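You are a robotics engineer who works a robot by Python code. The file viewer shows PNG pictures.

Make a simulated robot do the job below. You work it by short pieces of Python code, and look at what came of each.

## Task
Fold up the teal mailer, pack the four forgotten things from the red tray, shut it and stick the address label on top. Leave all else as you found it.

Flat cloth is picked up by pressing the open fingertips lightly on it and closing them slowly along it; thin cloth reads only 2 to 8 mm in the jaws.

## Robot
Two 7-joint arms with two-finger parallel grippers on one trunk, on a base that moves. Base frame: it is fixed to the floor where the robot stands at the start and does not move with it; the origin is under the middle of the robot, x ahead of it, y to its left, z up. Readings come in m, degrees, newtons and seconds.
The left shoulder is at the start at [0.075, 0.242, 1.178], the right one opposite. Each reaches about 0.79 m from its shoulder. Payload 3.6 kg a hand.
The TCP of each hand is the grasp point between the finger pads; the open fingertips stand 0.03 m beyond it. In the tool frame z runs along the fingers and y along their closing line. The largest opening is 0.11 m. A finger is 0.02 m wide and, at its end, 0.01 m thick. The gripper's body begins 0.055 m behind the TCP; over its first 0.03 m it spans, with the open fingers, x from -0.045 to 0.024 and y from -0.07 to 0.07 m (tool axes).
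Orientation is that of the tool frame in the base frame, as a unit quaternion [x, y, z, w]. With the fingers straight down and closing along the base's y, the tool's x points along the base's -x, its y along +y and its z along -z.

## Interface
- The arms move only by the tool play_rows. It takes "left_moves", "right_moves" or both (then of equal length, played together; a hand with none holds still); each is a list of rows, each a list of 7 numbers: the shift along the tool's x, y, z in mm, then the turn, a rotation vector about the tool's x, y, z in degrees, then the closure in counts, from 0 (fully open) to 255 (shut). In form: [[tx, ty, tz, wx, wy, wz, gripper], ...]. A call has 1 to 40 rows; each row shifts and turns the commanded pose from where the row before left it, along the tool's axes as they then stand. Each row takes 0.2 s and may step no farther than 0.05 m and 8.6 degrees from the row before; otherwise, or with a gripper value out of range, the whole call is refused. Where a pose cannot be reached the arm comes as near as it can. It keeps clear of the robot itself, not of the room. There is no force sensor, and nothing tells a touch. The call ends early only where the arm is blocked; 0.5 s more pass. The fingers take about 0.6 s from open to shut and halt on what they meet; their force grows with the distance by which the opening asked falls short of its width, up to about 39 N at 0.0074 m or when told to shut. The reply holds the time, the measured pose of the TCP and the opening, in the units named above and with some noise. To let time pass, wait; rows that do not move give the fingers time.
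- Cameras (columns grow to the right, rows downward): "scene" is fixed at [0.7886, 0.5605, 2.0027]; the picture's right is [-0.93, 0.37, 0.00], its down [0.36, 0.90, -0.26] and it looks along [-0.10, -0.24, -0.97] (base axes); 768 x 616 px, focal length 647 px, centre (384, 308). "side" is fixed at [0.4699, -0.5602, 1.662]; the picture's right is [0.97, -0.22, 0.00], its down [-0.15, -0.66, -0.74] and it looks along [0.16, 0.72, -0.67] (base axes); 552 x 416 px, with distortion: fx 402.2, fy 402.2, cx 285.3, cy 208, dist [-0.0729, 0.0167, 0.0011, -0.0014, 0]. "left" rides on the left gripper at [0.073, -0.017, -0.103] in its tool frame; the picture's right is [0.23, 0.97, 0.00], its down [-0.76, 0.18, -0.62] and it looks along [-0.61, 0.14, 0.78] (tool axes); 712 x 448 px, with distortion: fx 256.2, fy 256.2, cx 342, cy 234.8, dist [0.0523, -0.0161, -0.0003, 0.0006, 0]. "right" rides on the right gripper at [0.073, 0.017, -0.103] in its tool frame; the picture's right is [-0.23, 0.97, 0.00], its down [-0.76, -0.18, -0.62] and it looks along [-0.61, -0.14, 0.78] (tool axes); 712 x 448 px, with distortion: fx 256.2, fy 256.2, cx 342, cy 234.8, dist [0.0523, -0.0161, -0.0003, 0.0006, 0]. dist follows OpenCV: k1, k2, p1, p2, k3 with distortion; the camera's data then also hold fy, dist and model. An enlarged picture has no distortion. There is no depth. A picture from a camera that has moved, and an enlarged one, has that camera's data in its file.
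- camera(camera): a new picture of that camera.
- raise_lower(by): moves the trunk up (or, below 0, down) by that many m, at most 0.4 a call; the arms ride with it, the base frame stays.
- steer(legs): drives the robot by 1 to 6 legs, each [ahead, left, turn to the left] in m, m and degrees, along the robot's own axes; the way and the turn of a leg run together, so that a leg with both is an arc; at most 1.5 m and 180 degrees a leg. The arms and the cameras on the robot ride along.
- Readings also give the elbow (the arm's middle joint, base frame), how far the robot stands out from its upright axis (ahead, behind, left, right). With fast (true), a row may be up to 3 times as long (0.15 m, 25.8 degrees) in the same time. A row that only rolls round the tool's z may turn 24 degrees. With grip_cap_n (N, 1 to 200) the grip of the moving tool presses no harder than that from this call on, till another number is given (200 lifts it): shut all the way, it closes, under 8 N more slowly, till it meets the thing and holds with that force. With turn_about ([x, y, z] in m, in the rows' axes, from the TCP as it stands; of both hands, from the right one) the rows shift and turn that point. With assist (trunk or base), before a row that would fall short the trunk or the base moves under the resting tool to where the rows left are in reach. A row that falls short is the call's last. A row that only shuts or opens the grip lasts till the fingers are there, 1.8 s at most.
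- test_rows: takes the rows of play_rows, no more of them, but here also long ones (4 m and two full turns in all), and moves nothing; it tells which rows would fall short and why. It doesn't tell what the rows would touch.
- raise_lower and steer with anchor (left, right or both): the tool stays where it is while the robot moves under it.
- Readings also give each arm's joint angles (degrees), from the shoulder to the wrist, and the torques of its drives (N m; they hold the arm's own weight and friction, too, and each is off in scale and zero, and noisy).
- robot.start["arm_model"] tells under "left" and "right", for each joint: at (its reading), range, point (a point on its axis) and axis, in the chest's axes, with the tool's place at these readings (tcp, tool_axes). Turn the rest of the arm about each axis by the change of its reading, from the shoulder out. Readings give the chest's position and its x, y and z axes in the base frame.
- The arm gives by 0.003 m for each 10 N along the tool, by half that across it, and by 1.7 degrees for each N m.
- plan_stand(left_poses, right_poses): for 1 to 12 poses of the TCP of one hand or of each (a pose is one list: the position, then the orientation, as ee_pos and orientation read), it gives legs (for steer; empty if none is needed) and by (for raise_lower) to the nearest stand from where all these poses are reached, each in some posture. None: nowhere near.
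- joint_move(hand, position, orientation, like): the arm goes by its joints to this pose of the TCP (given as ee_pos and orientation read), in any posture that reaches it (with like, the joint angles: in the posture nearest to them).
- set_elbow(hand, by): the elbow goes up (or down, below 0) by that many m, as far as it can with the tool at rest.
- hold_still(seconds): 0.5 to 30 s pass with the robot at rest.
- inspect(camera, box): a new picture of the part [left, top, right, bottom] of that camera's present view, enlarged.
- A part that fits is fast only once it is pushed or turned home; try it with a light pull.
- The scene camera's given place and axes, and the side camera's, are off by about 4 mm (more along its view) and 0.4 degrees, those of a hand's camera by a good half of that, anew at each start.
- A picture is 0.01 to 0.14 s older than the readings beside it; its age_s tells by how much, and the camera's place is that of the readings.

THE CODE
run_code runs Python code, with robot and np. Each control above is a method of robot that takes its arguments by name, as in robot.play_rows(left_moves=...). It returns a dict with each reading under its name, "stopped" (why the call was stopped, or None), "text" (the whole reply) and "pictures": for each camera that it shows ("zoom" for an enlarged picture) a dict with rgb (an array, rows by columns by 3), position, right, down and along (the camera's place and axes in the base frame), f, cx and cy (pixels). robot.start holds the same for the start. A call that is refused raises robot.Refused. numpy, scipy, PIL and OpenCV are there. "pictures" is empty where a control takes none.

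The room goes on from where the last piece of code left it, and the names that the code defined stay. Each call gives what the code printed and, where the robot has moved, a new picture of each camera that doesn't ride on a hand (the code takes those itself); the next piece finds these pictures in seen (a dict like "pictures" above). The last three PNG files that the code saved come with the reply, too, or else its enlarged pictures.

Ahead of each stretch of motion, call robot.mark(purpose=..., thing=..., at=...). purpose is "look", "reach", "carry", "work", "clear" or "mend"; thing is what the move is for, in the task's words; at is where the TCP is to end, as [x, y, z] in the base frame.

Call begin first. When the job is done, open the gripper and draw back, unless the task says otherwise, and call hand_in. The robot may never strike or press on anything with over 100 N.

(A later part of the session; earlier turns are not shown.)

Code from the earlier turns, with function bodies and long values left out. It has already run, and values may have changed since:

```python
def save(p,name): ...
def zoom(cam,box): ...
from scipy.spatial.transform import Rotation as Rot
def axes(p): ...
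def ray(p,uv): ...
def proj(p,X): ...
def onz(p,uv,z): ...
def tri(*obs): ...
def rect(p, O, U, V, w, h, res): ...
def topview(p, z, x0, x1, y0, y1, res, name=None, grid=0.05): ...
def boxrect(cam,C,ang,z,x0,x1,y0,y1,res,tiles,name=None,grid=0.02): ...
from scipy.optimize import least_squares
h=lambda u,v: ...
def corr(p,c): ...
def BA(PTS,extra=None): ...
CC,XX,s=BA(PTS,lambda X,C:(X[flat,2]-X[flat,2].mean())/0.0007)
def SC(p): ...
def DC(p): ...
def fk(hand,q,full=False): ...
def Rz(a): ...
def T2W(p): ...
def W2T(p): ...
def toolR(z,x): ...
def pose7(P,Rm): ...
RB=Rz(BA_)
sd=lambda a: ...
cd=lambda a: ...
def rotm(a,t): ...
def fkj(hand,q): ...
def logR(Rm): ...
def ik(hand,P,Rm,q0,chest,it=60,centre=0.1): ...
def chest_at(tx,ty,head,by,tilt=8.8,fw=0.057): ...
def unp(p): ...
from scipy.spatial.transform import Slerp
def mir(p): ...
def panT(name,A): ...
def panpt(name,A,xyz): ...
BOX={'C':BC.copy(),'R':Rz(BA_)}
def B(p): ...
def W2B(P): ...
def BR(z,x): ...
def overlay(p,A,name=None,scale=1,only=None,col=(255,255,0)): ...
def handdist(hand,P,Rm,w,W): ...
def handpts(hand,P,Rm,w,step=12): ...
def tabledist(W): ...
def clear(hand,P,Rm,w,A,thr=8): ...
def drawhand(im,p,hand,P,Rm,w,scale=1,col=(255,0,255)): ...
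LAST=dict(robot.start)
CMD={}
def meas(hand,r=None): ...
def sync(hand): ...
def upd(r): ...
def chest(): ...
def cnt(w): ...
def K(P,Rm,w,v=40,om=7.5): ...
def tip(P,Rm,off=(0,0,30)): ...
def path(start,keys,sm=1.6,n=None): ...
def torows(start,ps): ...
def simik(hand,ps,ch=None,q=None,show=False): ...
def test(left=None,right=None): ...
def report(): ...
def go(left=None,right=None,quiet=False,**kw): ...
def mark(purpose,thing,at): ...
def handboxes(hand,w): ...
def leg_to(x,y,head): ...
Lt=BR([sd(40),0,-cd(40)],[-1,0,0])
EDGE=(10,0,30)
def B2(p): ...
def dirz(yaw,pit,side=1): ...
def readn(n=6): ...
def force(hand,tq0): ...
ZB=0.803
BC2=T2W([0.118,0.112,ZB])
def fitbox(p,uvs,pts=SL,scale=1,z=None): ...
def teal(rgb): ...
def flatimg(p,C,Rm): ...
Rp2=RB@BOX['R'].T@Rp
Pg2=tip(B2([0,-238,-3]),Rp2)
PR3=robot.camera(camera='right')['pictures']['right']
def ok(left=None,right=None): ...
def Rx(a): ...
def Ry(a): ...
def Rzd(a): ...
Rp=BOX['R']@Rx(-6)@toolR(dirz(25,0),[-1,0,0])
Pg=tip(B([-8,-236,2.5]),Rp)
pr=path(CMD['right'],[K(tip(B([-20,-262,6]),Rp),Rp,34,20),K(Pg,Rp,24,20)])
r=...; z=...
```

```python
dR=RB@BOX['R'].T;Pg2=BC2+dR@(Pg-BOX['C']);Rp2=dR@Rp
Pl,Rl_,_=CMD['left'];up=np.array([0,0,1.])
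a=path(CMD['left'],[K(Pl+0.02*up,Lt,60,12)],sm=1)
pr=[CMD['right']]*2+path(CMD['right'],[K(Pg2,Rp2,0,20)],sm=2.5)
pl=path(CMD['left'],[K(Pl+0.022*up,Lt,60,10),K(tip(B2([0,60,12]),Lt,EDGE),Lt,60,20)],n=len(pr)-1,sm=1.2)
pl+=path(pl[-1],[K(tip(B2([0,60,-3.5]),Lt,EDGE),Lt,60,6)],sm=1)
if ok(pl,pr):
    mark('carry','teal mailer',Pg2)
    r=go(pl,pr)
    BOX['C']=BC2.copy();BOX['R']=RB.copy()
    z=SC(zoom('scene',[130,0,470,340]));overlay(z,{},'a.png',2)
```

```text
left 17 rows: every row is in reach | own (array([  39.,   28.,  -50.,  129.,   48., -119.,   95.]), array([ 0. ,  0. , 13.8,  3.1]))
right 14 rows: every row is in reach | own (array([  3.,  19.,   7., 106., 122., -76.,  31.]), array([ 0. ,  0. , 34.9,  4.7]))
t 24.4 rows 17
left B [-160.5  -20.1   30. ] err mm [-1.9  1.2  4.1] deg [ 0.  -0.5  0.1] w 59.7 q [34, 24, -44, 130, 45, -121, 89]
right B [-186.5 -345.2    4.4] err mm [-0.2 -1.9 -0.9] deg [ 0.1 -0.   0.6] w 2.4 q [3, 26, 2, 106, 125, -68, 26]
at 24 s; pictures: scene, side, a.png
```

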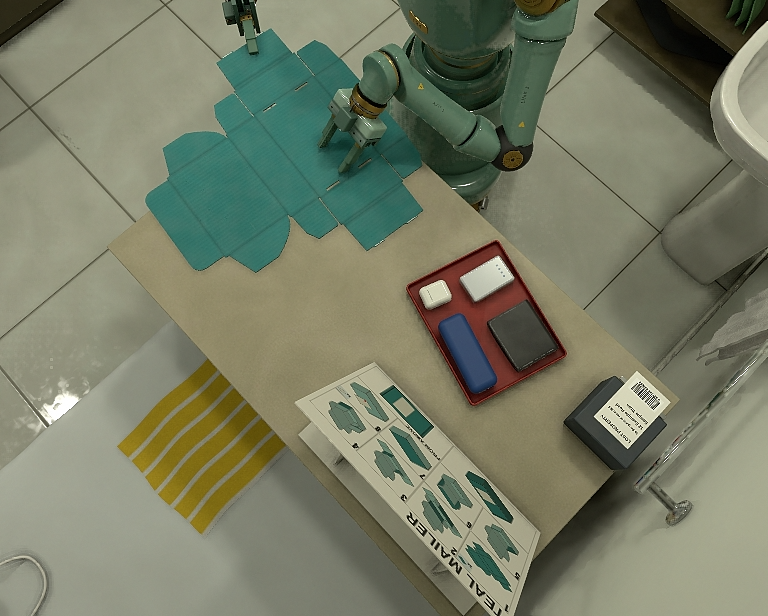

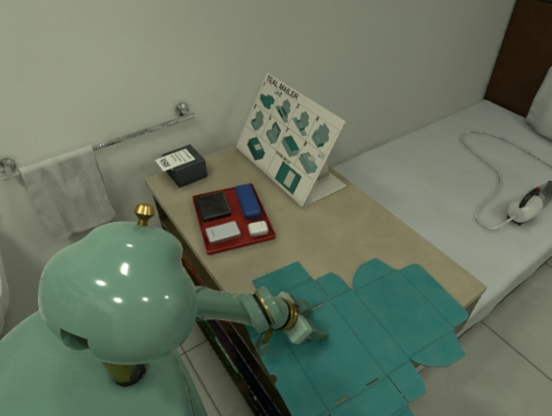

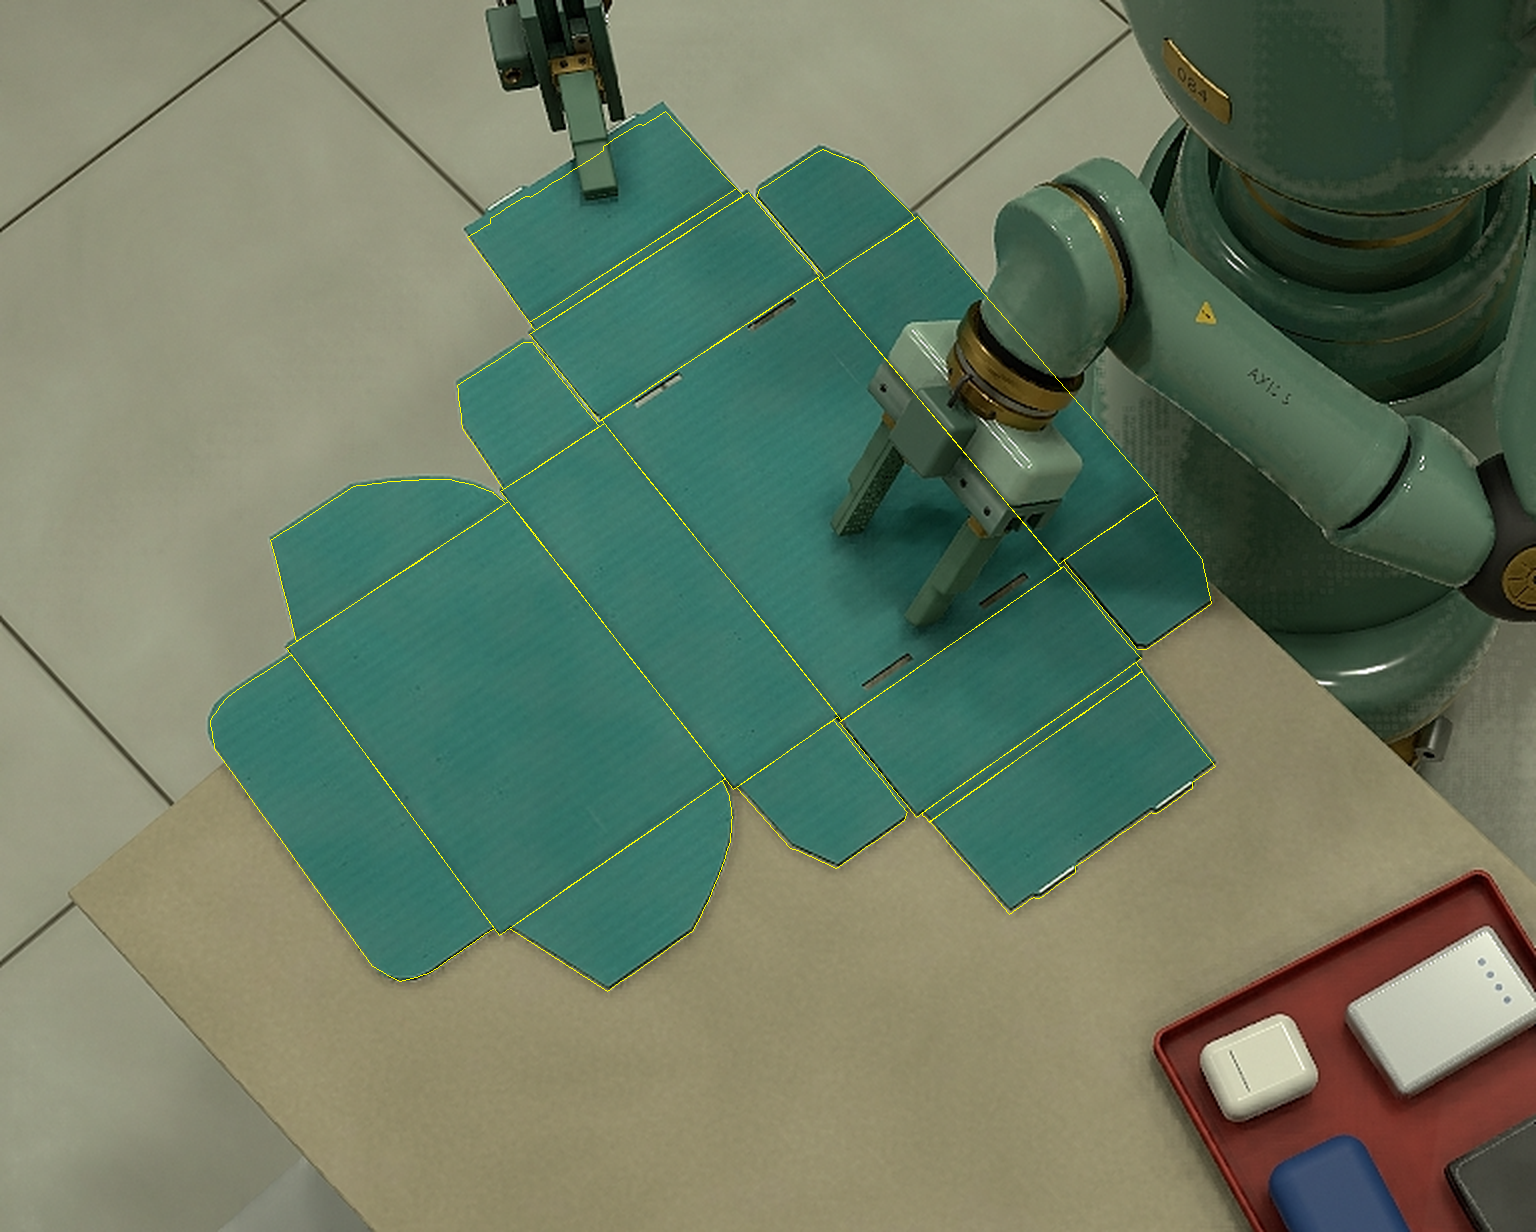

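```python
fitbox(z,[(772,313),(658,389),(1004,590),(887,670)],scale=2)
sync('right');P,Rm,_=CMD['right']
Rw=BR(dirz(12,30),[0,0,1])
Rmid=Slerp([0,1],Rot.from_matrix([Rm,Rw]))(0.55).as_matrix()
pr=[(P,Rm,24.)]+path((P,Rm,24.),[K(P-Rm[:,2]*0.05,Rm,24,25),K(tip(B([110,-290,10]),Rmid),Rmid,0),K(tip(B([205,-195,-20]),Rw),Rw,0,30)])
for i,p in enumerate(pr): 
    c=clear('right',*p,{},15)
    if c:print(i,c)
def lidarc(th,r,y,Rm):
    n=np.array([sd(th),0,-cd(th)]);Rl=BOX['R'].T@Rm
    c=np.array([(a,b,-k) for a in(-10,10) for b in(-10,10) for k in (0,(y+107)/Rl[1,2])])@Rl.T
    off=(-(c@n)).max()+2.5
    return tip(B(np.array([76.5+r*cd(th),y,r*sd(th)])+n*off),Rm)
def Rlid(th): return BR(dirz(np.interp(th,[0,60,110],[12,0,-8]),30),[0,0,1])
ks=[K(tip(B([205,-150,-24]),Rw),Rw,0,22),K(tip(B([205,-114,-5]),Rw),Rw,0,14),K(lidarc(10,126,-104,Rlid(10)),Rlid(10),0,14)]
ks+=[K(lidarc(t,np.interp(t,[10,90],[126,115]),np.interp(t,[10,30],[-104,-90]),Rlid(t)),Rlid(t),0,18) for t in range(18,75,8)]
pr2=path(pr[-1],ks)
for i,p in enumerate(pr2): 
    t_=W2B(p[0]+p[1][:,2]*0.03);th=max(0,np.degrees(np.arctan2(t_[2],t_[0]-76.5))+7)
    print(i,t_.round(),round(th),clear('right',*p,{'K':th},6))
print(ok(right=pr+pr2))
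```

```text
box T [0.116  0.1093 0.803 ] ang 15.81 res [[0.4, 0.2], [-0.4, 0.2], [0.3, 0.3], [-0.3, -0.6]]
0 ['iR/r- 7']
1 ['iR/r- 7']
2 ['iR/f- 7']
3 ['iR/f- 8']
4 ['iR/f- 13']
5 ['iR/f- 14']
6 ['iR/f- 13']
7 ['iR/f- 14']
0 [ 205. -188.  -21.] 0 []
1 [ 205. -171.  -22.] 0 []
2 [ 205. -152.  -22.] 0 ['wR/f+ 2']
3 [ 205. -138.  -18.] 0 ['wR/f+ -2']
4 [ 205. -127.  -12.] 2 ['wR/r+ -8']
5 [ 205. -116.   -5.] 5 ['wR/r- -6']
6 [ 203. -107.    5.] 9 ['lid/f- 1', 'wR/r+ -7']
7 [201. -99.  19.] 16 ['lid/f- -3', 'wR/r+ -5']
8 [197. -94.  34.] 23 ['lid/f- -5', 'wR/r+ -7']
9 [191. -91.  50.] 31 ['lid/f- -4', 'wR/r+ -6']
10 [182. -90.  64.] 38 ['lid/f- -5', 'wR/body -9']
11 [170. -90.  78.] 47 ['lid/f- -4', 'wR/body -12']
12 [157. -90.  89.] 55 ['lid/f- -3', 'wR/body -12']
13 [143. -90.  99.] 63 ['lid/f- -2', 'wR/body -13']
14 [130. -90. 106.] 70 ['lid/f- -1', 'wR/body -12']
15 [125. -90. 108.] 73 ['lid/f- 0', 'wR/body -12']
right 33 rows: every row is in reach | own (array([ 66.,  22., -38.,  74., 123., -91., 148.]), array([ 0. ,  0. , 23.6, 10.6]))
True
at 24 s; pictures: scene, side
```

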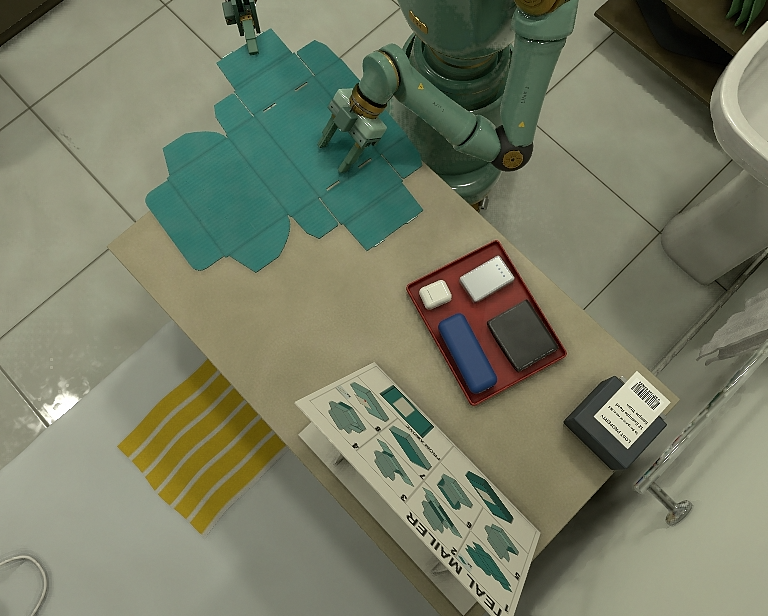

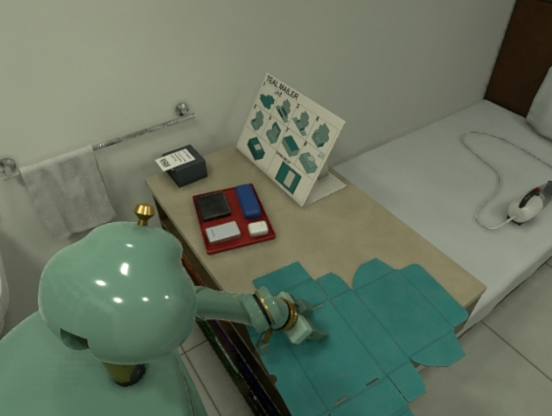

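```python
def Rlid(th): return BR(dirz(np.interp(th,[0,30,70,110],[12,10,0,-6]),np.interp(th,[8,45],[30,6])),[0,0,1])
ks=[K(tip(B([205,-150,-24]),Rw),Rw,0,22),K(tip(B([205,-114,-5]),Rw),Rw,0,14),K(lidarc(10,126,-106,Rlid(10)),Rlid(10),0,14)]
ks+=[K(lidarc(t,np.interp(t,[10,90],[126,115]),np.interp(t,[10,30],[-106,-97]),Rlid(t)),Rlid(t),0,18) for t in range(18,123,8)]
pr2=path(pr[-1],ks)
for i,p in enumerate(pr2): 
    t_=W2B(p[0]+p[1][:,2]*0.03);th=max(0,np.degrees(np.arctan2(t_[2],t_[0]-76.5))+8)
    print(i,t_.round(),round(th),clear('right',*p,{'K':th},6),clear('left',*CMD['left'],{'K':th},10))
if ok(right=pr+pr2):
    mark('reach','teal mailer lid',pr2[2][0])
    r=go(right=pr)
    PR4=robot.camera(camera='right')['pictures']['right'];overlay(corr(PR4,CC['R']),{},'a.png',2)
```

```text
0 [ 205. -188.  -21.] 0 [] ['base/f- -1', 'table -1']
1 [ 205. -170.  -22.] 0 [] ['base/f- -1', 'table -1']
2 [ 205. -151.  -22.] 0 ['wR/f+ 1'] ['base/f- -1', 'table -1']
3 [ 205. -137.  -17.] 0 ['wR/r+ -4'] ['base/f- -1', 'table -1']
4 [ 205. -125.  -11.] 3 ['wR/r+ -8'] ['base/f- -1', 'table -1']
5 [ 204. -114.   -3.] 7 ['wR/r+ -7'] ['base/f- -1', 'table -1']
6 [ 203. -107.   10.] 13 ['lid/f- 3', 'wR/r+ -8'] ['base/f- -1', 'table -1']
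7 [ 198. -101.   28.] 21 ['lid/f- 1', 'wR/r+ -7'] ['base/f- -1', 'table -1']
8 [191. -98.  48.] 31 ['lid/f- 0', 'wR/r- -8'] ['base/f- -1', 'table -1']
9 [180. -97.  65.] 40 ['lid/f- 1', 'wR/r- -8'] ['base/f- -1', 'table -1']
10 [168. -97.  80.] 49 ['lid/f- 2', 'wR/r- -7'] ['base/f- -1', 'table -1']
11 [154. -97.  92.] 58 ['lid/f- 2', 'wR/r- -6'] ['base/f- -1', 'table -1']
12 [138. -97. 102.] 67 ['lid/f- 3', 'wR/r- -4'] ['base/f- -1', 'table -1']
13 [121. -97. 109.] 76 ['lid/f- 5', 'wR/r- -2'] ['base/f- -1', 'table -1']
14 [103. -97. 113.] 85 ['wR/r- 1'] ['base/f- -1', 'table -1']
15 [ 85. -97. 115.] 94 ['wR/r- 3'] ['base/f- -1', 'table -1']
16 [ 67. -97. 115.] 103 ['lid/f- 5', 'wR/r- 3'] ['base/f- -1', 'table -1']
17 [ 49. -97. 112.] 112 ['lid/f- 5', 'wR/r- 4'] ['base/f- -1', 'table -1']
18 [ 35. -97. 108.] 119 ['lid/f- 4', 'wR/r- 3'] ['base/f- -1', 'table -1']
19 [ 29. -97. 106.] 122 ['lid/f- 4', 'wR/r- 3'] ['base/f- -1', 'table -1']
right 37 rows: every row is in reach | own (array([ 42.,  24., -24.,  92., 135., -86., 136.]), array([ 0. ,  0. , 28.8, 10.6]))
t 28.4 rows 17
left B [-11.8  64.1  29.9] err mm [-2.   1.1  4. ] deg [ 0.  -0.6  0.2] w 59.7 q [34, 24, -44, 130, 45, -121, 89]
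right B [ 201.7 -222.    -4.3] err mm [ 2.1 -1.6  0.7] deg [-0.1  0.2 -0.4] w 0.3 q [66, 22, -40, 42, 127, -80, 119]
at 28 s; pictures: scene, side, a.png
```

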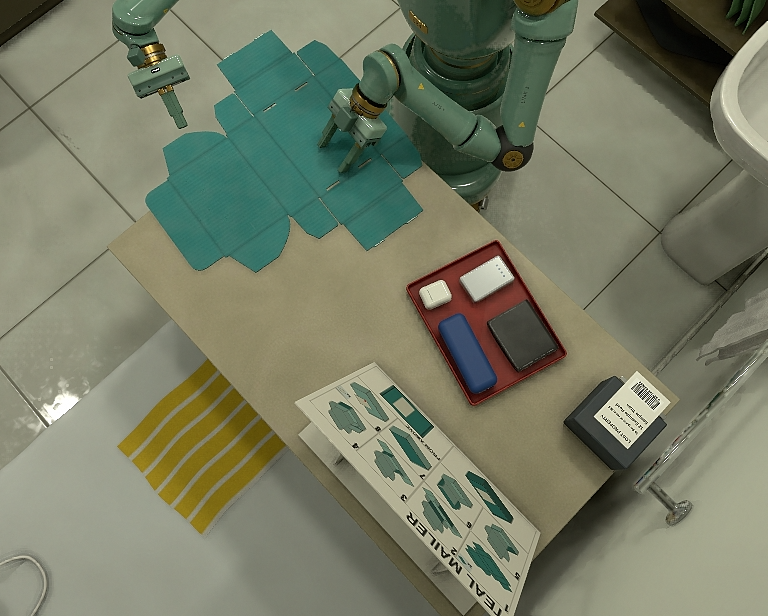

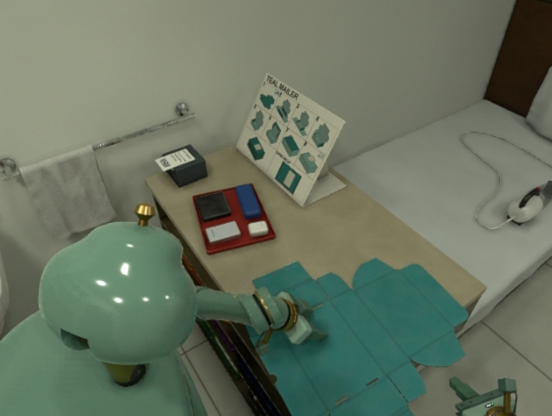

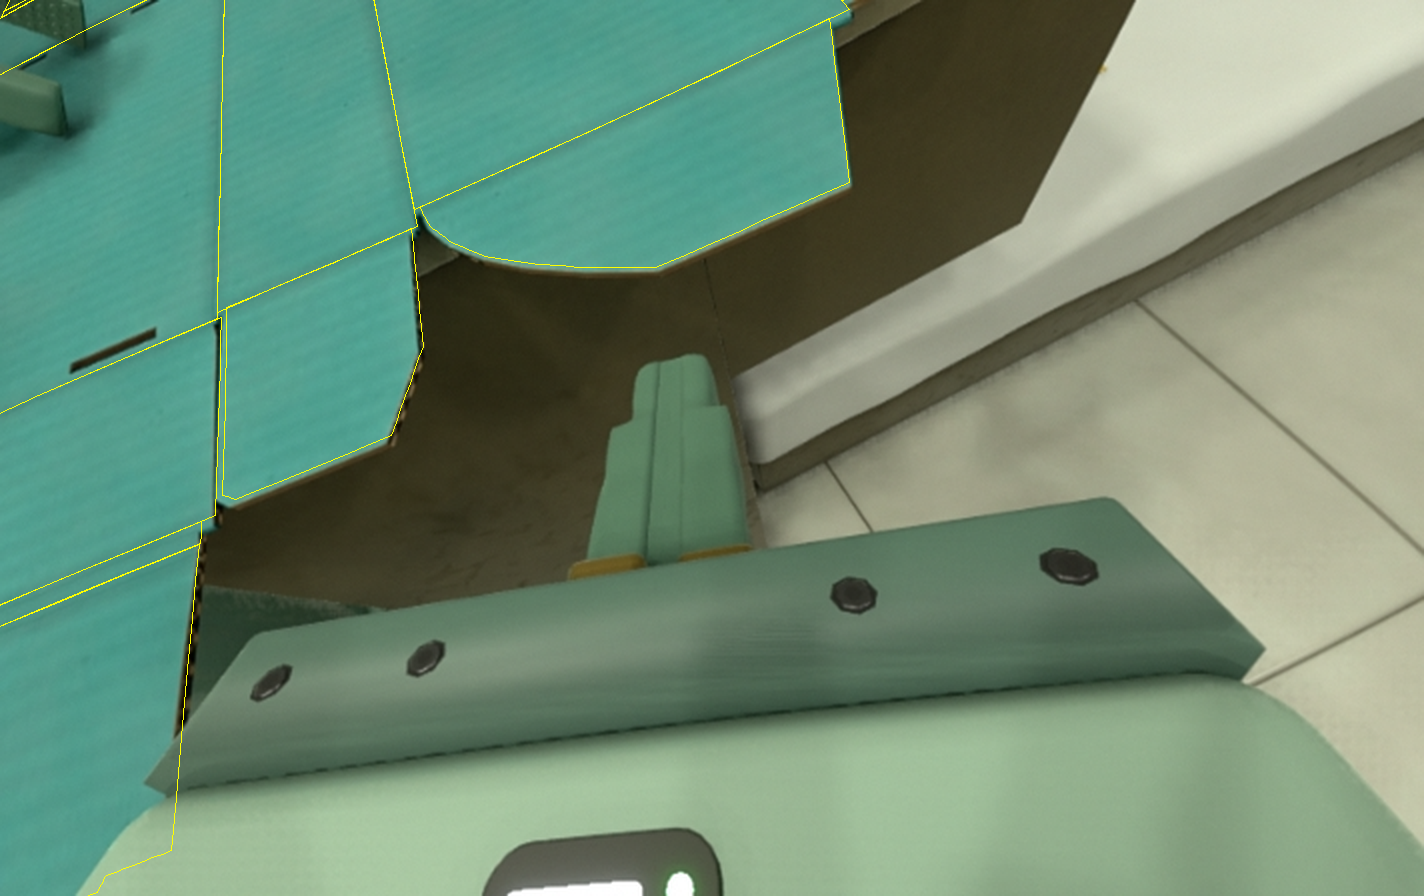

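```python
sync('right')
ks=[K(tip(B([205,-150,-24]),Rw),Rw,0,22),K(tip(B([205,-114,-5]),Rw),Rw,0,14),K(lidarc(10,126,-106,Rlid(10)),Rlid(10),0,14)]
arc=lambda t,v=18:K(lidarc(t,np.interp(t,[10,90],[126,115]),np.interp(t,[10,30],[-106,-97]),Rlid(t)),Rlid(t),0,v)
pr2=path(CMD['right'],ks+[arc(t) for t in range(18,59,8)])
def look(A,box=[130,0,470,340],side=[230,220,480,416]):
    global zS,zD
    zS=SC(zoom('scene',box));overlay(zS,A,'a.png',2)
    zD=DC(zoom('side',side));overlay(zD,A,'b.png',2)
if ok(right=pr2):
    mark('work','teal mailer back wall',arc(122)[0])
    r=go(right=pr2);look({'K':58,'wR':10})
```

```text
right 13 rows: every row is in reach | own (array([ 56.,  12., -18.,  60., 129., -91., 128.]), array([ 0. ,  0. , 34.3,  4.4]))
t 31.3 rows 13
left B [-10.2  65.7  30.4] err mm [-0.4  2.7  4.5] deg [-0.4 -0.6  0.4] w 59.3 q [34, 24, -44, 130, 46, -121, 89]
right B [ 152.4 -126.7   92.4] err mm [-0.4  0.1 -2.9] deg [-0.6 -0.3  0.1] w 0.3 q [59, 19, -33, 60, 140, -81, 121]
at 31 s; pictures: scene, side, a.png, b.png
```

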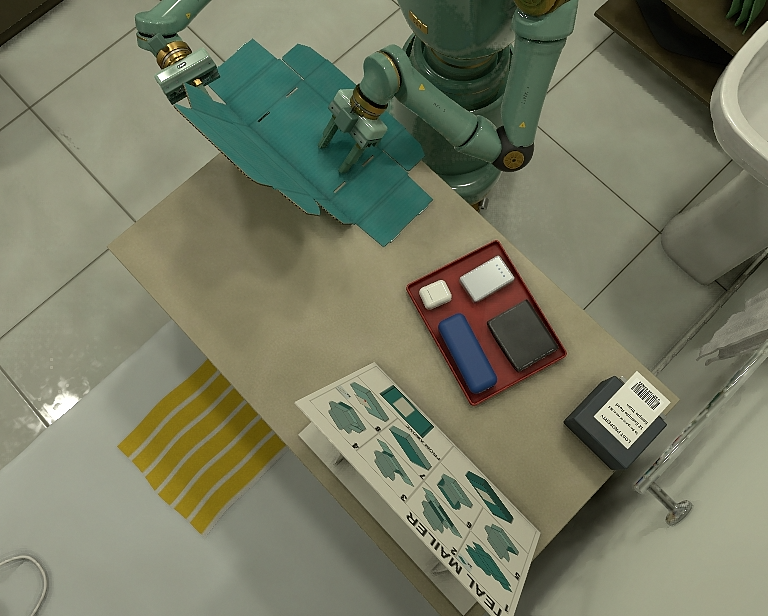

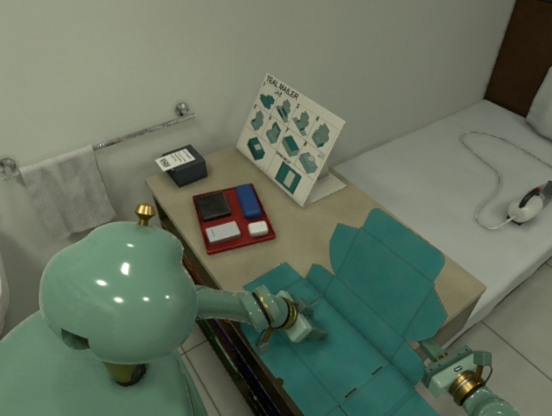

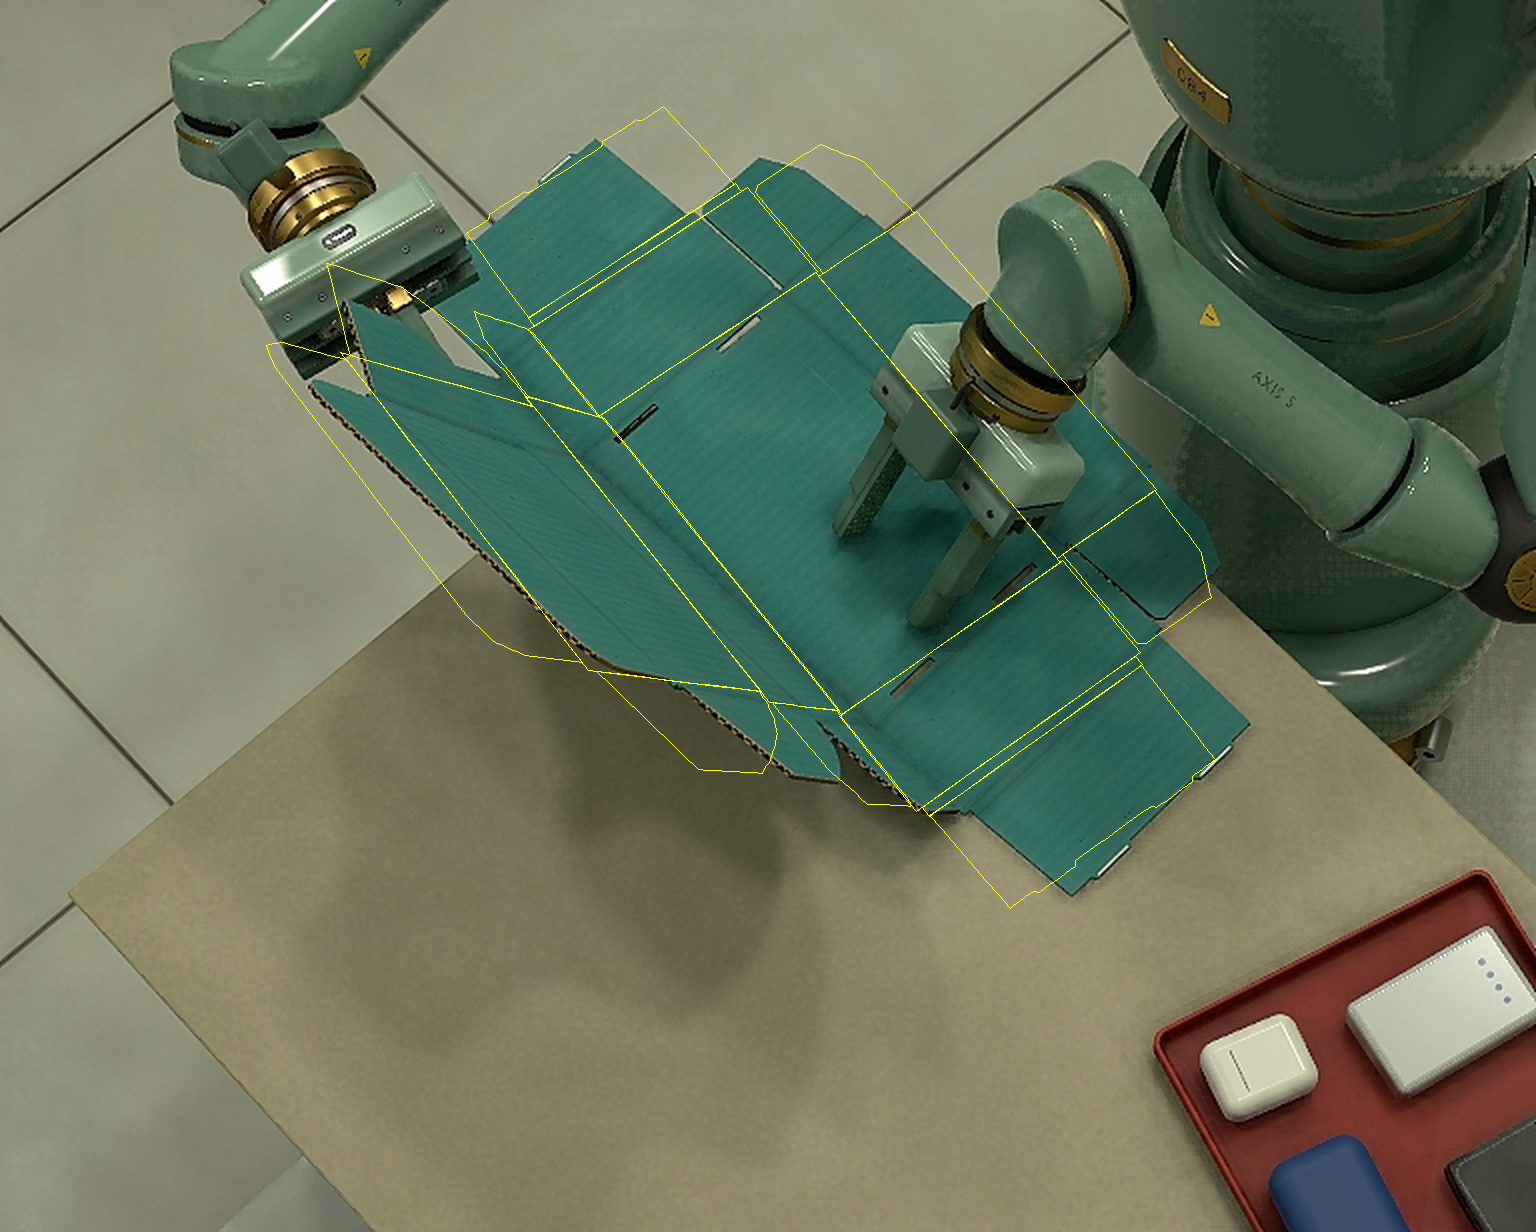

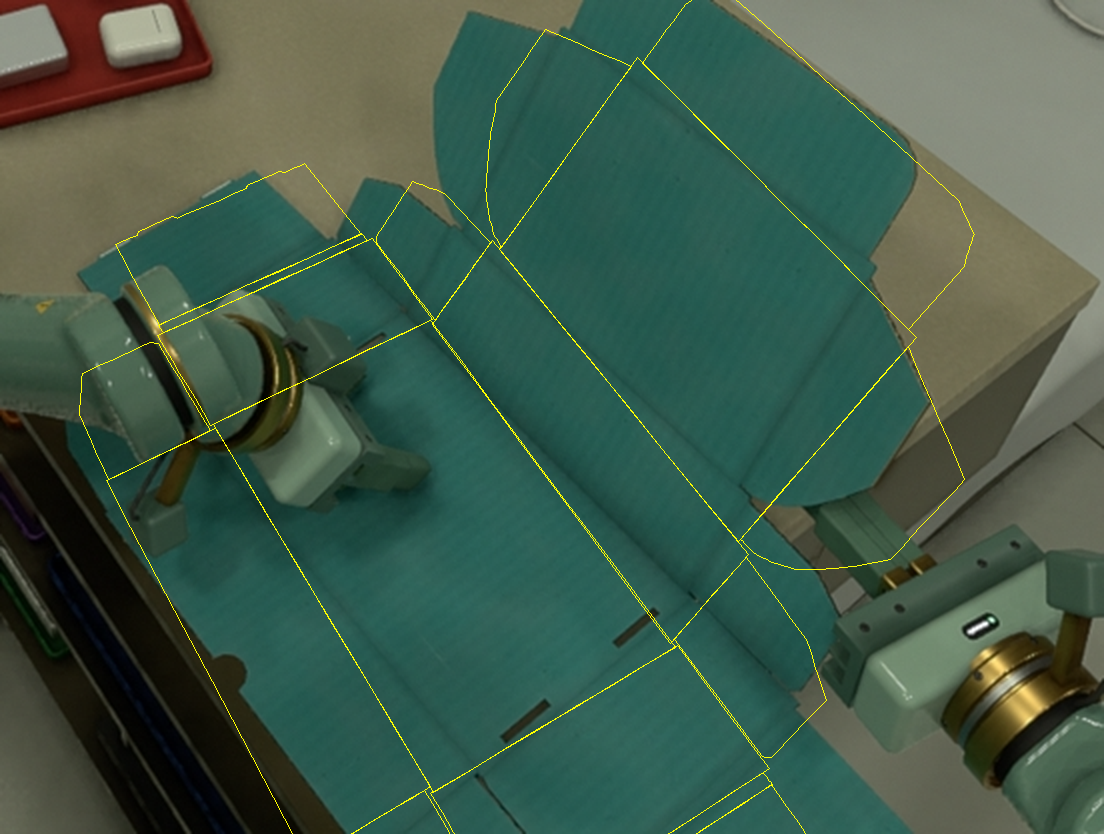

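```python
def fitall(obs,A,free,pose=('x','y','yaw'),show=True,prior=30):
    # obs: (picture, scale, panel, flat xy, uv)
    C0_,R0_=BOX['C'].copy(),BOX['R'].copy()
    def st(x):
        d=dict(zip(pose,x));A2=dict(A);A2.update(dict(zip(free,x[len(pose):])))
        BOX['C']=C0_+np.array([d.get('x',0),d.get('y',0),d.get('z',0)])/1000;BOX['R']=Rzd(d.get('yaw',0))@R0_@Rx(d.get('roll',0))@Ry(d.get('pitch',0));return A2
    x0=np.r_[np.zeros(len(pose)),[A.get(k,0) for k in free]]
    def f(x):
        A2=st(x);return np.concatenate([(proj(p,B(panpt(n,A2,xy)))[0]+.5)*s-.5-np.array(uv) for p,s,n,xy,uv in obs]+[(x-x0)/prior])
    s=least_squares(f,x0,loss='soft_l1',f_scale=4);A2=st(s.x)
    if show:print('pose',dict(zip(pose,s.x.round(1).tolist())),{k:round(float(v),1) for k,v in A2.items()},'T',W2T(BOX['C']),'yaw',round(np.degrees(np.arctan2(BOX['R'][1,0],BOX['R'][0,0])),1),'\nres',s.fun[:2*len(obs)].reshape(-1,2).round().tolist())
    return A2
obs=[(zS,2,'base',(-41,-112),(738,334)),(zS,2,'base',(41,-112),(636,423)),(zS,2,'base',(-41,112),(1014,583)),(zS,2,'base',(41,112),(912,678)),
(zD,2,'base',(-41,-112),(525,721)),(zD,2,'base',(41,-112),(636,628)),(zD,2,'lid',(297.5,-107),(877,267)),(zD,2,'lid',(148,-107),(745,489)),(zD,2,'wR',(269,-169),(927,403)),(zD,2,'wR',(213,-169),(875,485)),(zD,2,'wL',(269,169),(468,12)),(zD,2,'lid',(297.5,107),(560,28)),(zS,2,'wR',(269,-169),(348,300)),(zS,2,'lid',(297.5,107),(675,685)),(zS,2,'wL',(269,169),(790,775)),(zD,2,'K',(76.5,-115),(694,597))]
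A=fitall(obs,{'K':55},['K','lid','wR','wL'],pose=('x','y','z','yaw','roll','pitch'))
PR5=robot.camera(camera='right')['pictures']['right'];overlay(corr(PR5,CC['R']),A,'c.png',2)
overlay(zS,A,'a.png',2);overlay(zD,A,'b.png',2)
report();print(LAST['right_joint torques'],LAST['left_joint torques'])
```

```text
pose {'x': 6.3, 'y': 6.4, 'z': -1.3, 'yaw': 8.2, 'roll': -1.5, 'pitch': -0.9} {'K': 54.7, 'lid': 11.1, 'wR': 19.1, 'wL': 0.9} T [0.1243 0.1128 0.8017] yaw 24.0 
res [[0.0, -0.0], [-1.0, -0.0], [-1.0, -0.0], [-3.0, -1.0], [0.0, 2.0], [1.0, -0.0], [-4.0, 1.0], [-1.0, -5.0], [-0.0, -2.0], [-3.0, 1.0], [3.0, 2.0], [4.0, 2.0], [-2.0, 1.0], [-0.0, -1.0], [1.0, -0.0], [-8.0, -3.0]]
left B [-8.6 62.4 33.5] err mm [0.  2.6 4.6] deg [-0.5 -0.5  0.4] w 59.3 q [34, 24, -44, 130, 46, -121, 89]
right B [ 125.9 -152.8   87.6] err mm [-0.4  0.2 -2.9] deg [-0.7 -0.2  0.1] w 0.3 q [59, 19, -33, 60, 140, -81, 121]
[17.26, -2.07, 6.3, 7.63, 2.33, 0.2, 0.21] [3.31, -0.74, -1.11, 2.34, 1.54, 0.76, -0.13]
at 31 s; pictures: c.png, a.png, b.png
```

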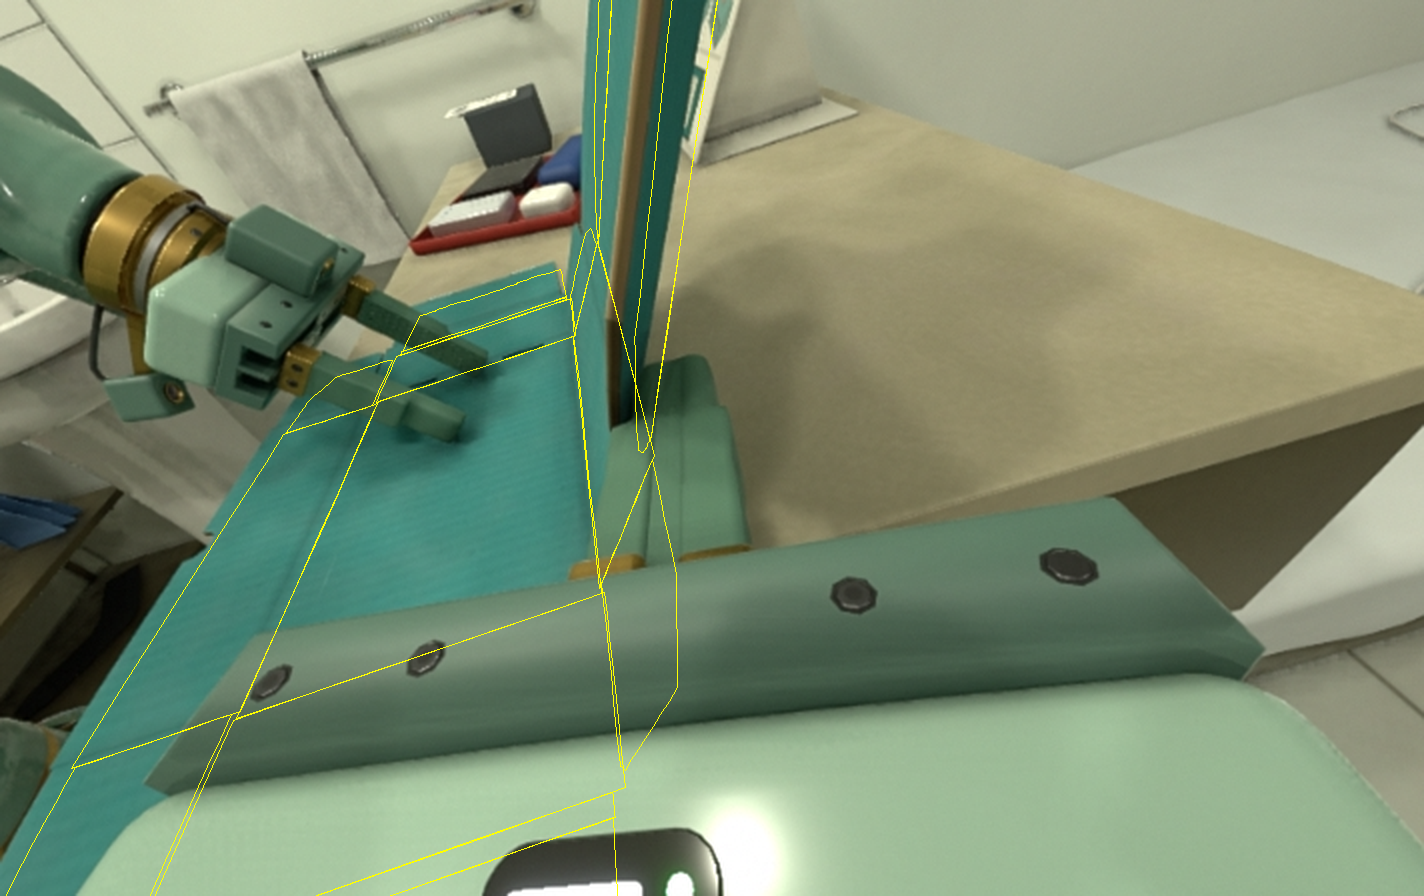

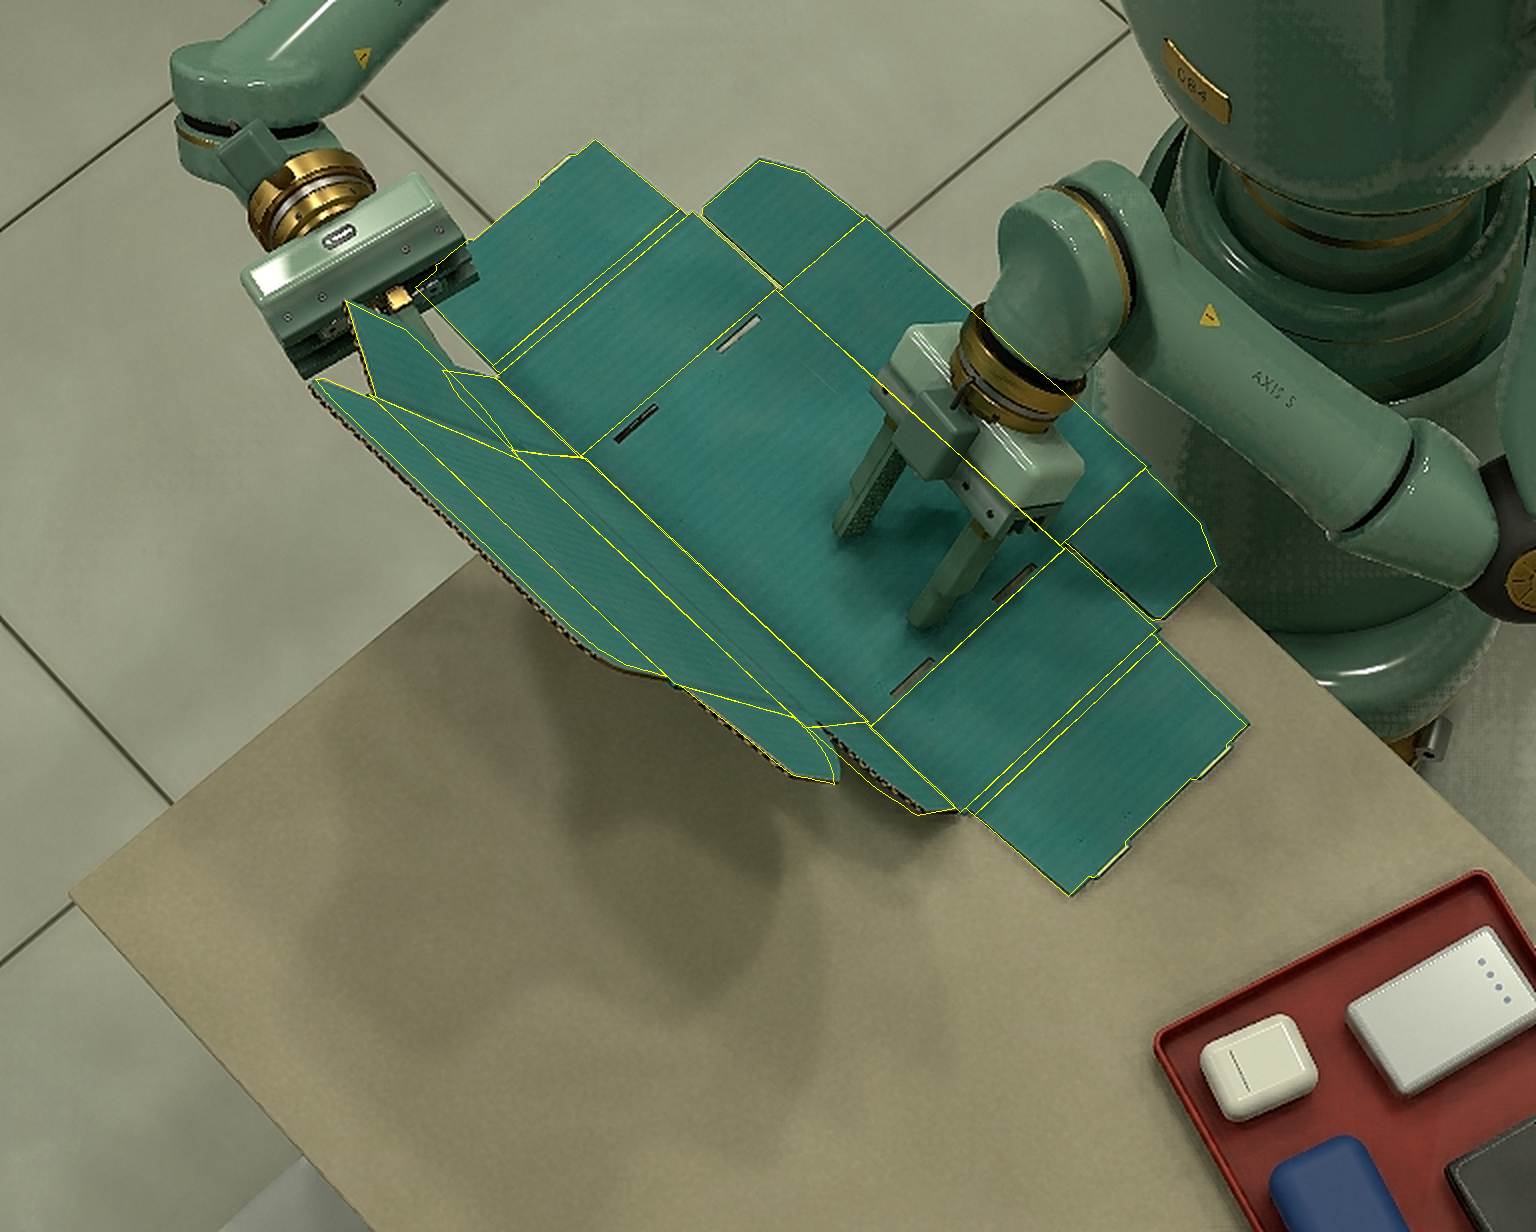

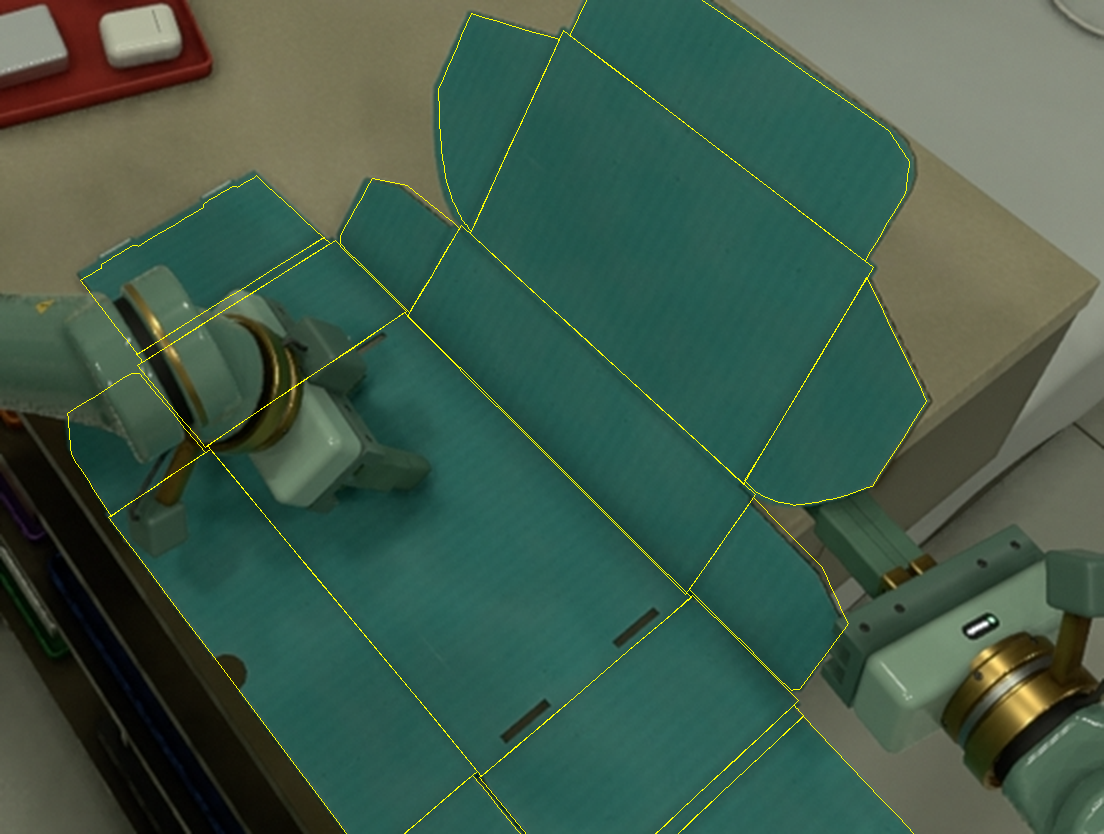

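```python
def flatten():
    yaw=np.arctan2(BOX['R'][1,0],BOX['R'][0,0]);BOX['R']=Rz(yaw);BOX['C'][2]=ZB
flatten()
P,Rm=meas('right');print('tip',W2B(P+Rm[:,2]*0.03))
def lidarc2(th,r,y,Rm):
    n=np.array([sd(th),0,-cd(th)]);Rl=BOX['R'].T@Rm
    c=np.array([(a,b,0) for a in(-10,10) for b in(-10,10)])@Rl.T
    return tip(B(np.array([76.5+r*cd(th),y,r*sd(th)])+n*((-(c@n)).max()+2.5)),Rm)
def Rlid2(th): return BR(dirz(np.interp(th,[64,85],[8,-10]),np.interp(th,[64,120],[6,12])),[0,0,1])
arc2=lambda t,v=14:K(lidarc2(t,104,np.interp(t,[66,90,110],[-126,-124,-118]),Rlid2(t)),Rlid2(t),0,v)
pr=path(CMD['right'],[arc2(t) for t in range(66,127,6)])
for i,p in enumerate(pr): print(i,W2B(p[0]+p[1][:,2]*0.03).round())
Pl,Rl_,w=CMD['left'];pl=[(Pl-0.001*up,Rl_,w),(Pl-0.002*up,Rl_,w)]
if ok(right=pr):
    r=go(pl,pr);look({'K':122,'lid':8,'wR':10})
    PR5=robot.camera(camera='right')['pictures']['right'];overlay(corr(PR5,CC['R']),{'K':122,'lid':8,'wR':10},'c.png',2)
```

```text
tip [ 130.1771 -121.1626   88.9467]
0 [ 131. -123.   91.]
1 [ 125. -125.   93.]
2 [ 111. -125.   99.]
3 [  96. -124.  103.]
4 [  83. -123.  104.]
5 [  69. -121.  104.]
6 [  56. -119.  103.]
7 [  43. -118.   99.]
8 [  32. -118.   95.]
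9 [  28. -118.   93.]
right 10 rows: every row is in reach | own (array([  55.,   21.,  -29.,   72.,  146., -107.,  138.]), array([ 0. ,  0. , 16. , 12.6]))
t 33.8 rows 10
left B [-9.9 60.9 29.3] err mm [-0.9  0.4  5.4] deg [-0.  -0.4 -0.1] w 59.7 q [34, 24, -44, 130, 46, -121, 89]
right B [  32.5 -147.1   99.2] err mm [-0.9 -0.2 -0.5] deg [-0.2 -0.3 -0.2] w 0.3 q [54, 20, -27, 73, 145, -109, 139]
at 34 s; pictures: scene, side, a.png, b.png, c.png
```

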